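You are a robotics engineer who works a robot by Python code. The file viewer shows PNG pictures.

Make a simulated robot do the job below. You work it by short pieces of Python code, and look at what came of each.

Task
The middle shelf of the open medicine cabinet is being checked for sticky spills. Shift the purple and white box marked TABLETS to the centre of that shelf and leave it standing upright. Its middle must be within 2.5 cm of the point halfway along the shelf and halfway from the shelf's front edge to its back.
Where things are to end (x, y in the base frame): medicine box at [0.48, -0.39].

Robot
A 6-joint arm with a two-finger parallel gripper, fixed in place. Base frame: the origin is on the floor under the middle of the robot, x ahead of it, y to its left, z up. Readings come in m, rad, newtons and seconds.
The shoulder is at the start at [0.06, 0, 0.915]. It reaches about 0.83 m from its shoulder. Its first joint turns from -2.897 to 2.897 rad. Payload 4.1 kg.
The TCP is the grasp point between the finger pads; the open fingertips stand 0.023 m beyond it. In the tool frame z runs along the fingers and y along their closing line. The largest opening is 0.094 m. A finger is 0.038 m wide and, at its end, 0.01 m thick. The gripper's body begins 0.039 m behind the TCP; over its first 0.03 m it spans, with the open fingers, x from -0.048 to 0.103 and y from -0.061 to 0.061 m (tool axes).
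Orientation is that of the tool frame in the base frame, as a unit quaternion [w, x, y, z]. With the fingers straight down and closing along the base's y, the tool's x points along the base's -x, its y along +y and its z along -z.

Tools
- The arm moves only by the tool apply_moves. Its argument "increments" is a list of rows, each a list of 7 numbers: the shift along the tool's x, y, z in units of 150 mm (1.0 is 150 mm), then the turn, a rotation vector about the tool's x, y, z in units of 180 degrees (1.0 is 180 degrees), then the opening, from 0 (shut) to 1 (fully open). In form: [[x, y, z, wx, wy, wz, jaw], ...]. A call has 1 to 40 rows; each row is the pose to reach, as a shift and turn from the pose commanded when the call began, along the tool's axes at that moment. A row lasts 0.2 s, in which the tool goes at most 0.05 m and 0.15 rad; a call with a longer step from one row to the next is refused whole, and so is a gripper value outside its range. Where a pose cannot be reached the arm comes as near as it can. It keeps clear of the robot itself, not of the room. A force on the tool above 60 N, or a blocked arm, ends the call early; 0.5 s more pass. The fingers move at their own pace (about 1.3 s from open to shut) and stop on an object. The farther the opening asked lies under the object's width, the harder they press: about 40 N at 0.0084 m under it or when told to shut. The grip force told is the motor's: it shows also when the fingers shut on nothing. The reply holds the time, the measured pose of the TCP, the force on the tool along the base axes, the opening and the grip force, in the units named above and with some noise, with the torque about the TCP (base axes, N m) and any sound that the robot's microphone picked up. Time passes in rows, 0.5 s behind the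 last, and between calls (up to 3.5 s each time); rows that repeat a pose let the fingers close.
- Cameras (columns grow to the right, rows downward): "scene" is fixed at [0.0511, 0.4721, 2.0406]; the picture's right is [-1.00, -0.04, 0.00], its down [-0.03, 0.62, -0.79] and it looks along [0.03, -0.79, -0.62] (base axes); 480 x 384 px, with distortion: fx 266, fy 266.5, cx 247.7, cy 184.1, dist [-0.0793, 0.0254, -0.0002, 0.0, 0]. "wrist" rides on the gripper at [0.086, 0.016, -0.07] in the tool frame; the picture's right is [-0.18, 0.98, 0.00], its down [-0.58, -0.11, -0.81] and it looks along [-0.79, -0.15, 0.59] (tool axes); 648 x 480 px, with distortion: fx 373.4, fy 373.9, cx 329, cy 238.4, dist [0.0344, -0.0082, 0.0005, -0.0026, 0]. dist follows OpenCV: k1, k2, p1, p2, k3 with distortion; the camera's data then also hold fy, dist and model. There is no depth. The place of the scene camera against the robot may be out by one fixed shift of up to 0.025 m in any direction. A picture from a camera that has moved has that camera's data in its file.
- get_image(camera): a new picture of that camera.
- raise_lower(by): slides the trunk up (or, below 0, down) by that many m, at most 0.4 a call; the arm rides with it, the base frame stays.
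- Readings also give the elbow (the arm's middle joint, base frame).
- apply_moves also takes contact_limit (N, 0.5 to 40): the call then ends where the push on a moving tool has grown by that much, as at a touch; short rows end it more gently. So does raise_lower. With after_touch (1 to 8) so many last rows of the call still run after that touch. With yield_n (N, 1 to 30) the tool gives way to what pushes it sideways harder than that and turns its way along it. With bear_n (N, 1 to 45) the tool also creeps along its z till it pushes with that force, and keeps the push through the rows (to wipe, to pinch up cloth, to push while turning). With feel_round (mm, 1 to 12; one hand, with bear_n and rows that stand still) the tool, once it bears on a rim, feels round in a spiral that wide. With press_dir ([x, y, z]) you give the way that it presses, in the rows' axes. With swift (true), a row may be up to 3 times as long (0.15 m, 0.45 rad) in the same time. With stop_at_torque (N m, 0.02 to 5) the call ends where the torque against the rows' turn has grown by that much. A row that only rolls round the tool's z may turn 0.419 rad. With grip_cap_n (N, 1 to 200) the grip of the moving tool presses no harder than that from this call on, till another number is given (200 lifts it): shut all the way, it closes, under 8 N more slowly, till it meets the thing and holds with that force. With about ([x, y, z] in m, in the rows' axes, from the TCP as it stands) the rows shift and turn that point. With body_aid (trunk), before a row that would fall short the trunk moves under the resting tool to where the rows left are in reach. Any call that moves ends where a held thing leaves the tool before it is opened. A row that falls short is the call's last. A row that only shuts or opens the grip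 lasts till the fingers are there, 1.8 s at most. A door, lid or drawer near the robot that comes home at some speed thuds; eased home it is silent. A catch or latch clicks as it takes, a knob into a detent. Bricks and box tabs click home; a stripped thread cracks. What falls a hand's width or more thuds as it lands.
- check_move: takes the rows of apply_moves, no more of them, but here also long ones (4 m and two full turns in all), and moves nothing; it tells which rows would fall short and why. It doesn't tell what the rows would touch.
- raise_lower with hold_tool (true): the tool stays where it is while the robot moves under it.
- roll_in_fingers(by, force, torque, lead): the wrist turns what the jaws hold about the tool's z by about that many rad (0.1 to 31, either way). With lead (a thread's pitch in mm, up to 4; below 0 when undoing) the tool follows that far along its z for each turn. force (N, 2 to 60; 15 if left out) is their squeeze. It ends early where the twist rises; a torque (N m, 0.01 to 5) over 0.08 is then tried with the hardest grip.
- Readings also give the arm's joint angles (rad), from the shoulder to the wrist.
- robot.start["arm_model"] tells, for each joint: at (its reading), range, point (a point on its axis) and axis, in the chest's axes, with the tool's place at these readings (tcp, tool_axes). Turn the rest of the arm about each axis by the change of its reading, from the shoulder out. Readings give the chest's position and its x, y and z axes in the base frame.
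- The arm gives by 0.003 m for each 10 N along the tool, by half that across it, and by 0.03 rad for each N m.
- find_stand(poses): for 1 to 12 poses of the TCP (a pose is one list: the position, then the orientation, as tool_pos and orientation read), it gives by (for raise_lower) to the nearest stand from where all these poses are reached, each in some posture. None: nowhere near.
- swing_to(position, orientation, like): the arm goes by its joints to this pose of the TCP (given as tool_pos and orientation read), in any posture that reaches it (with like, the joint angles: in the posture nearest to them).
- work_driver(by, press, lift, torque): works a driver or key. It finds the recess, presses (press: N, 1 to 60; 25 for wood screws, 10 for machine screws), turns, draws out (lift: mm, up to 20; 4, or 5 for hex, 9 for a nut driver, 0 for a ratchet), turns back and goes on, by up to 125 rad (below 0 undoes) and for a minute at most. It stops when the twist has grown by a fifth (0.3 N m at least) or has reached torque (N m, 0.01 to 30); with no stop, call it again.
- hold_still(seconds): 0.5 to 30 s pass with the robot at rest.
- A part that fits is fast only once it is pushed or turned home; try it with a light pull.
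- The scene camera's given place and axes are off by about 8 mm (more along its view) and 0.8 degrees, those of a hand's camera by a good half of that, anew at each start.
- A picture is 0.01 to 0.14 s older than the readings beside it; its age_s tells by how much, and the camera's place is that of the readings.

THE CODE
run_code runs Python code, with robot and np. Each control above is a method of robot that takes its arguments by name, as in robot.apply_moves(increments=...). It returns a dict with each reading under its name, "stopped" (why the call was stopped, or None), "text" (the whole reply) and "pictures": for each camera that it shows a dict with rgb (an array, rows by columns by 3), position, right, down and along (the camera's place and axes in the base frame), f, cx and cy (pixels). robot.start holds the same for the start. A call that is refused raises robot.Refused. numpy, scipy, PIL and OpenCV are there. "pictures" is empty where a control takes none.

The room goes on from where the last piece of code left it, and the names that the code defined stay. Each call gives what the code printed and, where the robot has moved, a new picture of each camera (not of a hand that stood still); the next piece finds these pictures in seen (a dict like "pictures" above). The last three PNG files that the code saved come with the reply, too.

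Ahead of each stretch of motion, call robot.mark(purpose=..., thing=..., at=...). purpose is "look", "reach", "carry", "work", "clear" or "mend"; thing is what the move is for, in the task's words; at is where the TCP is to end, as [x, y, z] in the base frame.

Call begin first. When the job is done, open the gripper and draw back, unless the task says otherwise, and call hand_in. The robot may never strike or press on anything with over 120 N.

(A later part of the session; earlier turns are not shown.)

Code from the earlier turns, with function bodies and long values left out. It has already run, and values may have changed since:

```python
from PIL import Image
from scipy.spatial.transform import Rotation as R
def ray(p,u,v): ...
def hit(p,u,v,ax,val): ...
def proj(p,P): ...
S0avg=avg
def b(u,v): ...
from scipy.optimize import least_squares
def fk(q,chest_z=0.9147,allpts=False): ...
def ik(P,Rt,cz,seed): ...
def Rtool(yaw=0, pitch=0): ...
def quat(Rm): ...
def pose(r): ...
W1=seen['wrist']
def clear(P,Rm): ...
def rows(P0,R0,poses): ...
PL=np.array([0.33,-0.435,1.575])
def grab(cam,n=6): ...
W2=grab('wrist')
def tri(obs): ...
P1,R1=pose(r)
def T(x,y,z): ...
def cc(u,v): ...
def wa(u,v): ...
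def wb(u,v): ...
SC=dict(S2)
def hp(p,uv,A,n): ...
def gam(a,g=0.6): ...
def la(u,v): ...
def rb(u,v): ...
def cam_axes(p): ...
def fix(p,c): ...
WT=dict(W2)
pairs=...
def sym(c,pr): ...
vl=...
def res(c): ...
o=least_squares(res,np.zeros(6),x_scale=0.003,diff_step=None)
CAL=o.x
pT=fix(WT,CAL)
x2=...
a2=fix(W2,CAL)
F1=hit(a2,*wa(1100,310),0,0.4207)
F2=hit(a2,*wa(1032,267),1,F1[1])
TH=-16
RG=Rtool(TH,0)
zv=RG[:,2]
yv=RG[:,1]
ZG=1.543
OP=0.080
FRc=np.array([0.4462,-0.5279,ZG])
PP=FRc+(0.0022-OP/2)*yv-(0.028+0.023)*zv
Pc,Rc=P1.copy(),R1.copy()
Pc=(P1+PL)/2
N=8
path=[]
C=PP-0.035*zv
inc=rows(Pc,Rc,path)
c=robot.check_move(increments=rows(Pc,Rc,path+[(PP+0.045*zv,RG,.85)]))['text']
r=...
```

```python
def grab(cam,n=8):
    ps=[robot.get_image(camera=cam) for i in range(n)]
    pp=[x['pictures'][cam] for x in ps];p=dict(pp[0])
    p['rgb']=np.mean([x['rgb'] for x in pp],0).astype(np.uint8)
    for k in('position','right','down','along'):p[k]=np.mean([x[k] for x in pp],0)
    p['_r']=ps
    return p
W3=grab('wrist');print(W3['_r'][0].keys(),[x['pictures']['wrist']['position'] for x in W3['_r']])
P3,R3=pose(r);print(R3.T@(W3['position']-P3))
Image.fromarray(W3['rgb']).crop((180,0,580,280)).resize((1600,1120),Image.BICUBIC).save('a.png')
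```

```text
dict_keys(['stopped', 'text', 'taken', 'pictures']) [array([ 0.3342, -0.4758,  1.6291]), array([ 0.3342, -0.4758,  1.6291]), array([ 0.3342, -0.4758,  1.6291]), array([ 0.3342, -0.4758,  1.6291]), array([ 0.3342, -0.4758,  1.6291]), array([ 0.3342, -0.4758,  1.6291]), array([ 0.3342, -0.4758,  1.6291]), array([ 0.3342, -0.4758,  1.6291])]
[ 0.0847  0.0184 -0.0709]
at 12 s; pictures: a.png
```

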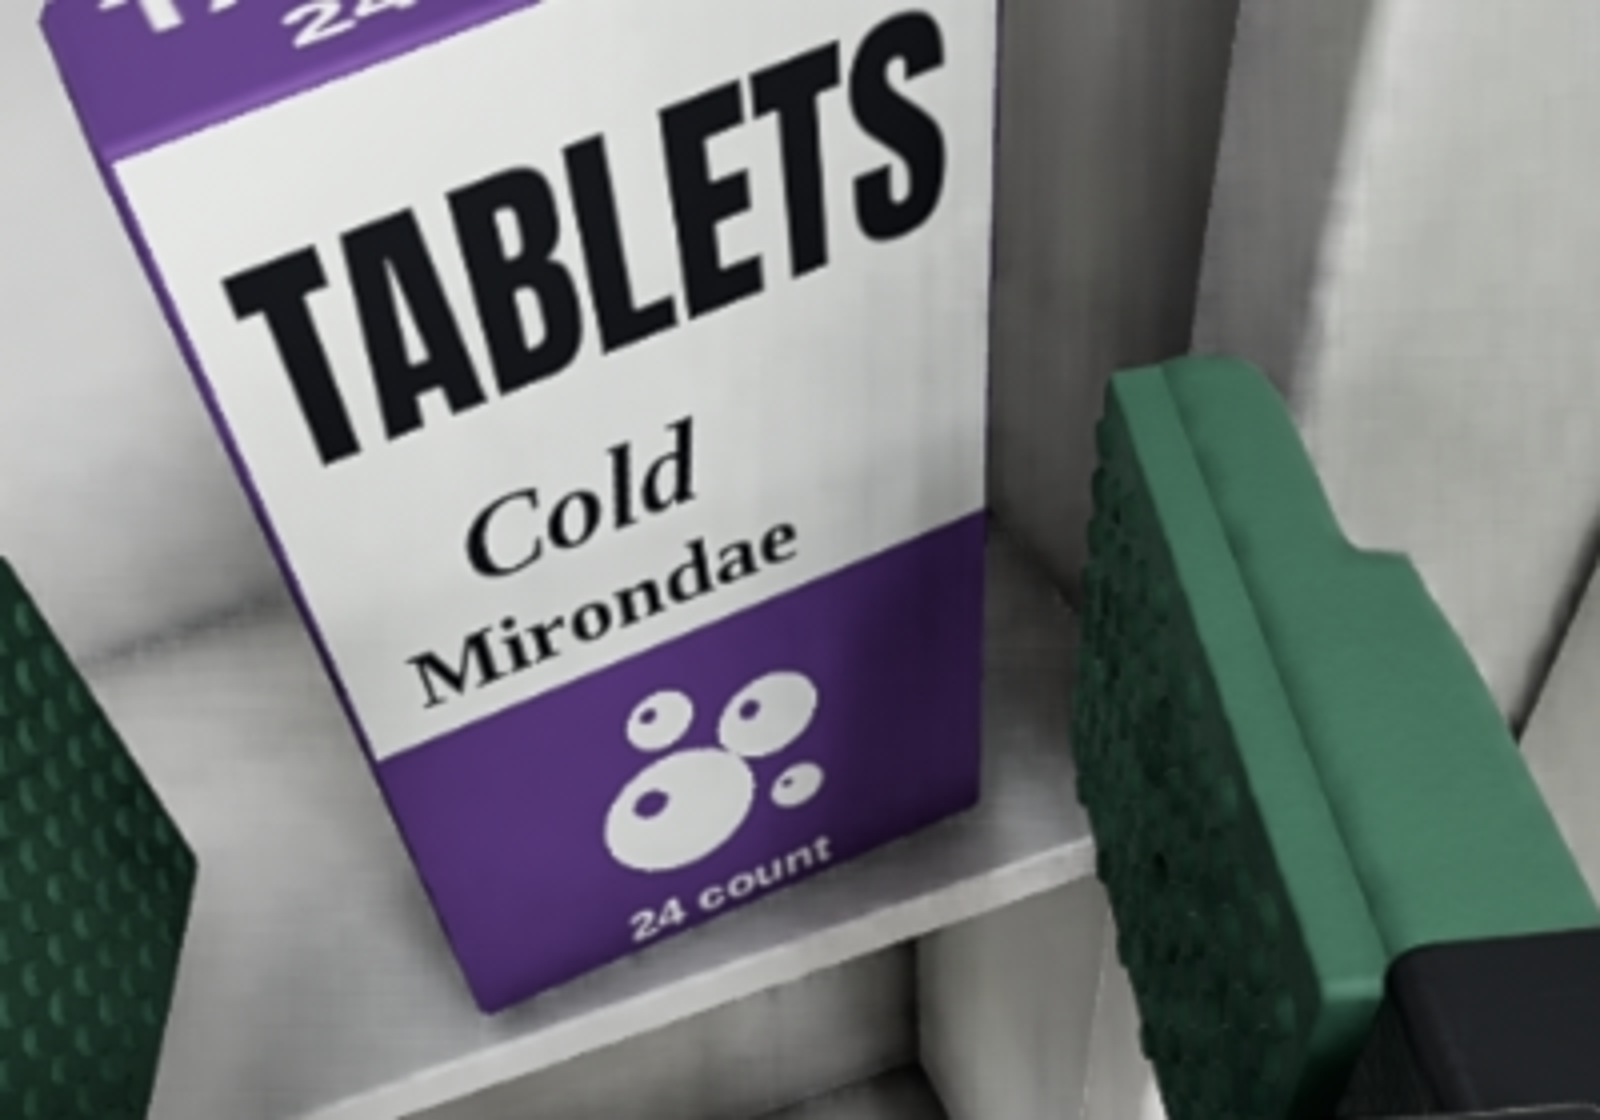

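```python
def w3(u,v): return (180+u/4-.5,v/4-.5)
a3=fix(W3,CAL)
ft={'FLb':(wa(238,830),w3(487,1016)),'white':(wa(225,546),w3(379,763)),'T':(wa(239,101),w3(222,277)),'dot':(wa(440,649),w3(650,803)),'dot2':(wa(551,573),w3(749,709)),'T2':(wa(692,168),w3(796,279)),'d':(wa(570,279),w3(692,416))}
for k,(a,b_) in ft.items():print(k,tri([(a2,*a),(a3,*b_)]))
print('FR',x2(a2,wa(865,206),a3,w3(992,250)),'F2',x2(a2,wa(1032,267),a3,w3(1215,175)),'F1',x2(a2,wa(1100,310),a3,w3(1340,200)))
# in tool axes via the calibrated mount
Rcam=cam_axes(a3)@np.linalg.inv(cam_axes(pT))
def totool(X): return pT['position']+np.linalg.inv(Rcam)@(X-a3['position'])
for zs in(1.485,1.488,1.491):
    A=hit(a3,*w3(487,1016),2,zs);B=hit(a3,*w3(979,804),2,zs)
    e=(B-A)/np.linalg.norm(B-A);n=np.array([-e[1],e[0],0])
    FR=hp(a3,w3(987,511),A,n);FR2=hp(a3,w3(994,200),A,n)
    ed=hit(a3,*w3(1080,838),2,zs)
    print(zs,A,B,np.linalg.norm(B-A),np.degrees(np.arctan2(n[1],n[0])),'edge',ed,'side',hit(a3,*w3(1040,570),2,zs))
    top=hp(a3,w3(100,155),A,n);print('  top',top,hit(a3,*w3(38,15),2,top[2]))
    print('  FR tool',totool(FR),totool(FR2),'FL',totool(A))
for x in(0.432,0.435,0.438):
    X=hit(a3,*w3(1195,320),0,x);print('F2',X,totool(X))
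```

```text
FLb (array([ 0.4373, -0.4656,  1.4903]), array([0.0017, 0.0017]))
white (array([ 0.4405, -0.4661,  1.5296]), array([0.0017, 0.0017]))
T (array([ 0.4585, -0.4699,  1.5676]), array([0.0009, 0.0009]))
dot (array([ 0.4377, -0.4896,  1.514 ]), array([0.0015, 0.0015]))
dot2 (array([ 0.4348, -0.5005,  1.5246]), array([0.0015, 0.0015]))
T2 (array([ 0.4053, -0.4996,  1.5823]), array([0.0011, 0.0011]))
d (array([ 0.4329, -0.4989,  1.5584]), array([0.0016, 0.0016]))
FR [ 0.4058 -0.5118] F2 [ 0.4117 -0.5284] F1 [ 0.4024 -0.5299]
1.485 [ 0.4402 -0.4667  1.485 ] [ 0.4454 -0.5308  1.485 ] 0.06437271828956813 4.6611068327416465 edge [ 0.4357 -0.5389  1.485 ] side [ 0.4796 -0.5553  1.485 ]
  top [ 0.4402 -0.4669  1.5849] [ 0.4663 -0.4644  1.5849]
  FR tool [-0.015   0.0374  0.0524] [0.0157 0.0373 0.0524] FL [-0.0579 -0.0229  0.0291]
1.488 [ 0.4379 -0.4669  1.488 ] [ 0.4431 -0.5297  1.488 ] 0.0630013180297487 4.661106832741687 edge [ 0.4335 -0.5376  1.488 ] side [ 0.4765 -0.5537  1.488 ]
  top [ 0.438  -0.4671  1.5858] [ 0.4635 -0.4646  1.5858]
  FR tool [-0.0129  0.0369  0.0498] [0.0171 0.0369 0.0499] FL [-0.0549 -0.022   0.027 ]
1.491 [ 0.4357 -0.4671  1.491 ] [ 0.4407 -0.5286  1.491 ] 0.06162991776992923 4.661106832741683 edge [ 0.4314 -0.5363  1.491 ] side [ 0.4734 -0.552   1.491 ]
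  top [ 0.4357 -0.4674  1.5867] [ 0.4607 -0.4649  1.5867]
  FR tool [-0.0108  0.0365  0.0473] [0.0185 0.0365 0.0473] FL [-0.0519 -0.0211  0.0249]
F2 [ 0.432  -0.5419  1.5513] [0.0083 0.0516 0.0427]
F2 [ 0.435  -0.5439  1.549 ] [0.006  0.0527 0.0461]
F2 [ 0.438  -0.5458  1.5467] [0.0037 0.0537 0.0495]
at 12 s; pictures: none, as the robot has not moved
```

```python
j=OP/0.094
steps=[(-0.0005,0.005),(-0.001,0.010),(-0.0013,0.015),(-0.0013,0.020),(-0.0013,0.025),(-0.0015,0.030),(-0.002,0.035),(-0.0025,0.040),(-0.0025,0.043)]
PG=PP-0.0025*yv+0.043*zv
robot.mark(purpose='reach',thing='purple and white box marked TABLETS',at=list(PG))
r=robot.apply_moves(increments=[[0,y/0.15,z/0.15,0,0,0,j] for y,z in steps],contact_limit=4);print(r['text'],r['stopped'])
```

```text
t: 13.6
tool_pos: [0.4472, -0.4874, 1.5442]
orientation: [0.1, 0.699, -0.1, 0.701]
wrist_force: [-0.1, -0.5, 0.0]
torque: [0.0, 0.0, 0.02]
gripper_width: 0.0802
grip_force: 0.1
joint angles: [1.108, 0.468, 0.0, 0.843, 1.34, 0.853, 1.915]
elbow: [0.1362, -0.1546, 1.4209]
joints allow a turn about the tool's z of: [1.047, -4.887]
trunk travel left (down, up): [-0.59, 0.0]
chest position: [0.0002, -0.0007, 1.1596]
chest axes: [[1.0, 0.0, 0.0001], [0.0, 1.0, -0.0001], [-0.0001, 0.0001, 1.0]] None
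at 14 s; pictures: scene, wrist
```

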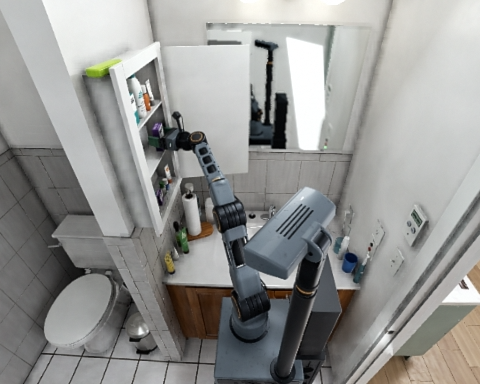

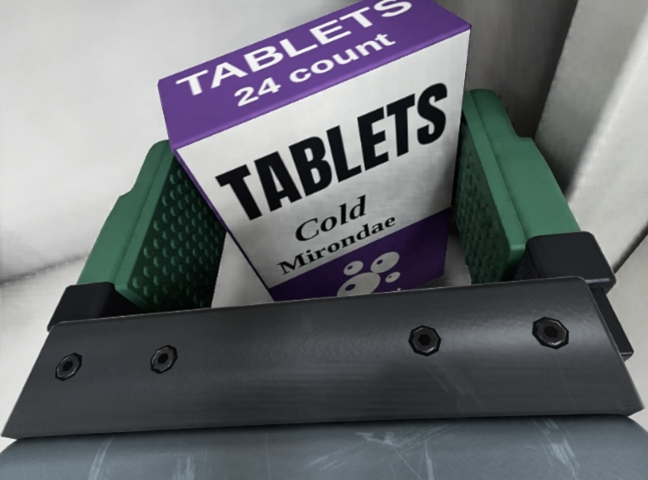

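```python
W4=seen['wrist']
for uv in [(171,149),(471,26),(158,80)]: print(hit(pT,*uv,0,0.043))
robot.mark(purpose='reach',thing='purple and white box marked TABLETS',at=list(PG))
r=robot.apply_moves(increments=[[0,0,0,0,0,0,0]],grip_cap_n=10);print(r['text'],r['stopped'])
```

```text
[ 0.043  -0.0197 -0.0145]
[0.043  0.0384 0.0087]
[ 0.043  -0.0296  0.0109]
t: 15.0
tool_pos: [0.4477, -0.4879, 1.5437]
orientation: [0.1, 0.699, -0.1, 0.701]
wrist_force: [-0.1, -0.1, -0.4]
mean force: [-0.11, 0.18, -0.05]
torque: [-0.02, -0.01, 0.05]
gripper_width: 0.069
grip_force: 6.4
joint angles: [1.108, 0.469, 0.0, 0.843, 1.342, 0.853, 1.915]
elbow: [0.1362, -0.1546, 1.4209]
joints allow a turn about the tool's z of: [1.047, -4.887]
trunk travel left (down, up): [-0.59, 0.0]
chest position: [0.0003, -0.0009, 1.1596]
chest axes: [[1.0, 0.0, 0.0], [0.0, 1.0, 0.0], [0.0, 0.0, 1.0]] None
at 15 s; pictures: scene, wrist
```

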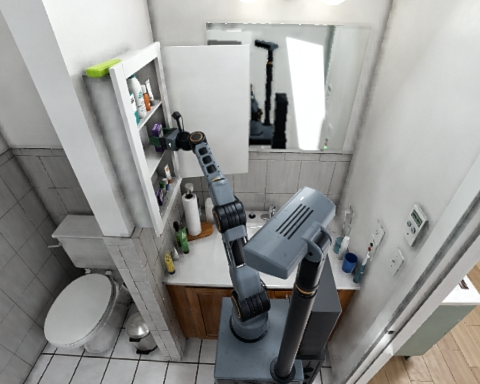

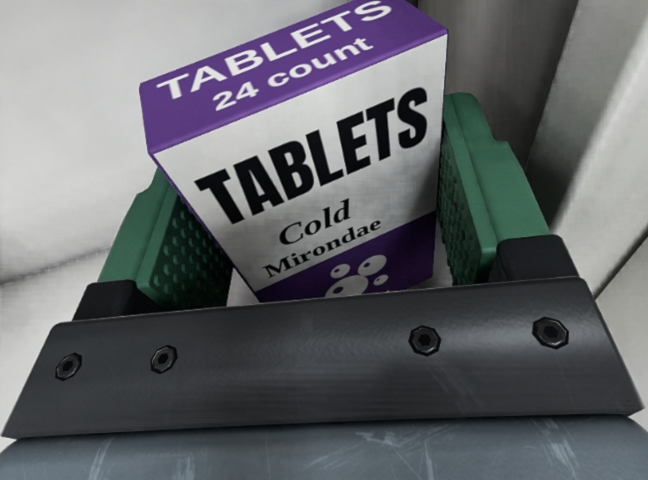

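```python
cs=[hit(pT,*uv,0,0.043) for uv in [(448,31),(139,85)]];cen=np.mean(cs,0);print(cen)
PT=np.array([0.481,-0.392,ZG])-cen[1]*yv-cen[2]*zv;print(PT)
N=11;path=[]
for i in range(1,N+1):
    t=i/N;u=3*t*t-2*t**3
    P=PG+(PT-PG)*u;P[2]=ZG+[.004,.007,.008,.008,.008,.008,.008,.008,.007,.005,.003][i-1]
    path.append((P,RG,0))
inc=rows(PG,RG,path)
c=robot.check_move(increments=inc)['text'];print(c)
if 'every row' in c:
    robot.mark(purpose='carry',thing='purple and white box marked TABLETS',at=list(PT))
    r=robot.apply_moves(increments=inc);print(r['text'],r['stopped'])
    if r['stopped'] is None and r['gripper_width']>0.058:
        r=robot.apply_moves(increments=[[-d/0.15,0,0,0,0,0,0] for d in(0.001,0.002,0.003,0.004,0.005)],contact_limit=2);print(r['text'],r['stopped'])
```

```text
[ 0.043  -0.      0.0094]
[ 0.472  -0.3894  1.543 ]
every row is in reach
t: 17.6
tool_pos: [0.4713, -0.3904, 1.5472]
orientation: [0.1, 0.698, -0.1, 0.702]
wrist_force: [-0.7, -0.2, -0.4]
torque: [0.0, -0.03, -0.02]
gripper_width: 0.069
grip_force: 6.1
joint angles: [0.955, 0.175, 0.0, 1.25, 1.393, 0.682, 1.803]
elbow: [0.1132, -0.0724, 1.4611]
joints allow a turn about the tool's z of: [1.222, -4.712]
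trunk travel left (down, up): [-0.59, 0.0]
chest position: [0.0002, -0.0007, 1.1596]
chest axes: [[1.0, 0.0, 0.0001], [0.0, 1.0, -0.0001], [-0.0001, 0.0001, 1.0]] None
t: 19.4
tool_pos: [0.4712, -0.3907, 1.5437]
orientation: [0.101, 0.699, -0.101, 0.701]
wrist_force: [0.4, 0.3, 0.2]
torque: [-0.02, 0.0, 0.01]
gripper_width: 0.069
grip_force: 6.0
joint angles: [0.955, 0.173, 0.0, 1.262, 1.405, 0.681, 1.785]
elbow: [0.1132, -0.0724, 1.4611]
joints allow a turn about the tool's z of: [1.222, -4.712]
trunk travel left (down, up): [-0.59, 0.0]
chest position: [0.0003, -0.0008, 1.1596]
chest axes: [[1.0, 0.0, 0.0], [0.0, 1.0, 0.0], [0.0, 0.0, 1.0]]
stopped in row 5: the force on the tool changed by as much as was asked; the commanded pose now lies on the row's line, as far along as the tool got stopped in row 5: the force on the tool changed by as much as was asked; the commanded pose now lies on the row's line, as far along as the tool got
at 19 s; pictures: scene, wrist
```

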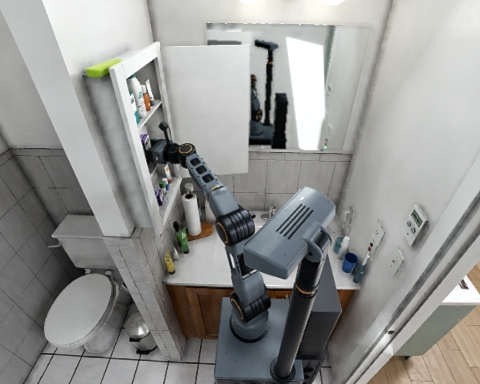

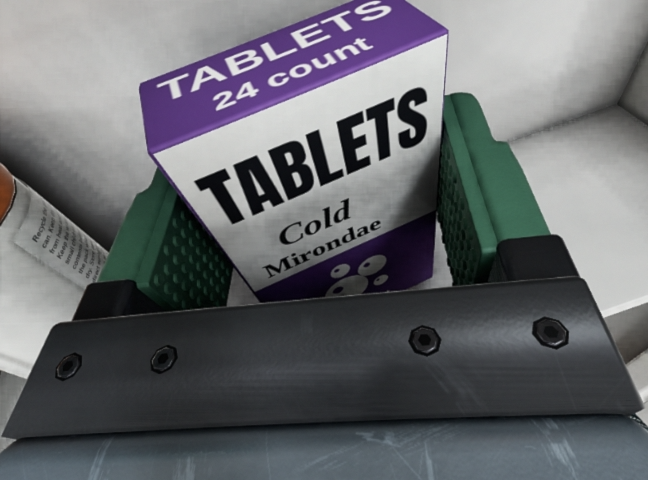

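```python
Pc,_=pose(r)
PE=Pc-0.13*zv+np.array([0,0,0.03])
robot.mark(purpose='clear',thing='purple and white box marked TABLETS',at=list(PE))
r=robot.apply_moves(increments=[[0,0,0,0,0,0,0.95]]);print(r['gripper_width'],r['stopped'])
if r['gripper_width']>0.085:
    N=9;path=[]
    for i in range(1,N+1):
        t=i/N;u=3*t*t-2*t**3
        path.append((Pc-0.13*u*zv+np.array([0,0,0.03*u*u]),RG,0.95 if u<0.4 else 1.0))
    r=robot.apply_moves(increments=rows(Pc,RG,path));print(r['text'],r['stopped'])
```

```text
0.0895 None
t: 22.3
tool_pos: [0.3452, -0.3546, 1.5716]
orientation: [0.101, 0.699, -0.101, 0.701]
wrist_force: [0.7, -0.4, -0.4]
torque: [0.01, 0.0, -0.01]
gripper_width: 0.0941
grip_force: 0.1
joint angles: [1.206, -0.11, 0.0, 1.496, 1.436, 0.934, 1.801]
elbow: [0.0588, -0.0029, 1.4741]
joints allow a turn about the tool's z of: [1.222, -4.712]
trunk travel left (down, up): [-0.59, 0.0]
chest position: [0.0002, -0.0008, 1.1596]
chest axes: [[1.0, 0.0, 0.0001], [0.0, 1.0, 0.0], [-0.0001, 0.0, 1.0]] None
at 22 s; pictures: scene, wrist
```

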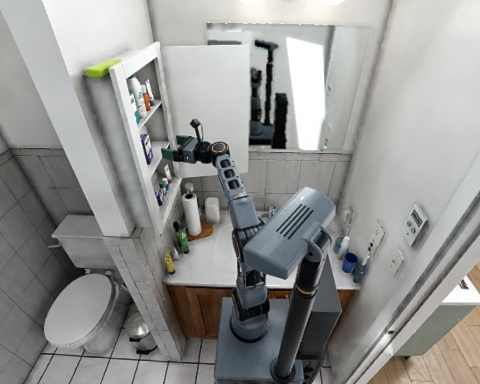

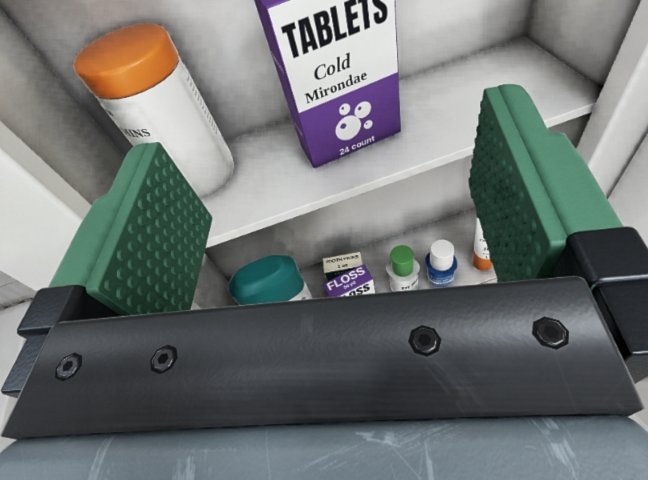

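```python
a5=fix(grab('wrist',2),CAL);zs=1.488
A=hit(a5,314,167,2,zs);B=hit(a5,401,130,2,zs);e=(B-A)/np.linalg.norm(B-A);n=np.array([-e[1],e[0],0])
print('centre',(A+B)/2+0.0132*n,'w',np.linalg.norm(B-A),'yaw',np.degrees(np.arctan2(n[1],n[0])))
print('front',hit(a5,340,192,2,zs),'back right',hit(a5,526,36,2,zs),'bottle now',hit(a5,232,176,2,zs),'before',hit(a2,*wb(770,580),2,zs))
S5=grab('scene',4)
Image.fromarray(np.hstack([S0avg[40:240,80:220],S5['rgb'][40:240,80:220]])).resize((1400,1000),Image.BICUBIC).save('a.png')
```

```text
centre [ 0.4783 -0.3944  1.488 ] w 0.06396596463062273 yaw 5.234583699160839
front [ 0.433  -0.3728  1.488 ] back right [ 0.5209 -0.5505  1.488 ] bottle now [ 0.4812 -0.3093  1.488 ] before [ 0.495 -0.311  1.488]
at 22 s; pictures: a.png
```

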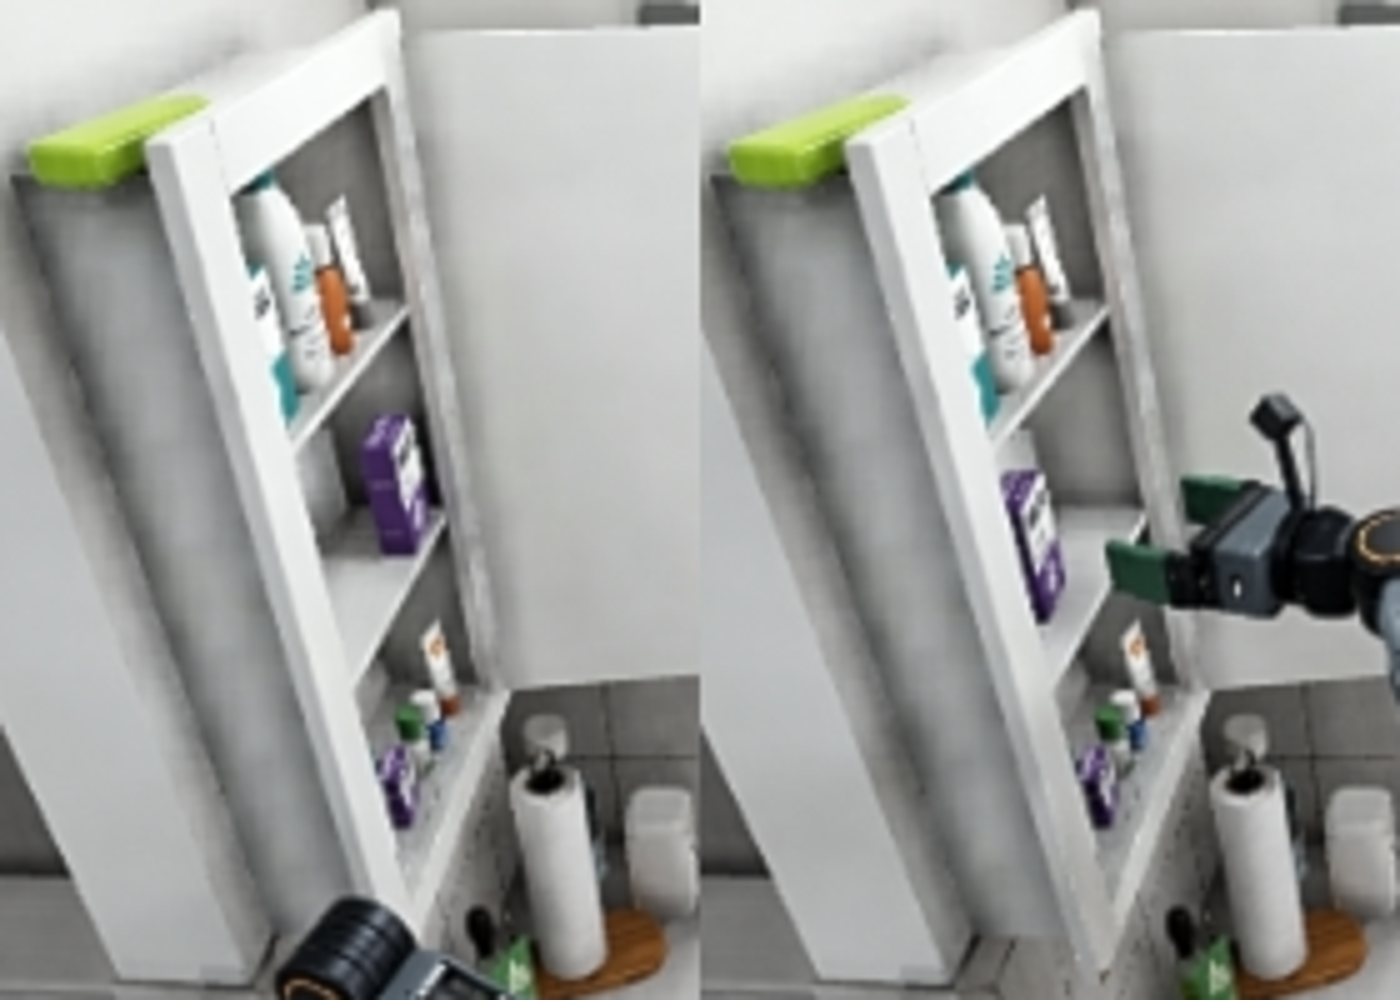

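Request:
hand_in()

```text
Handed in.
```

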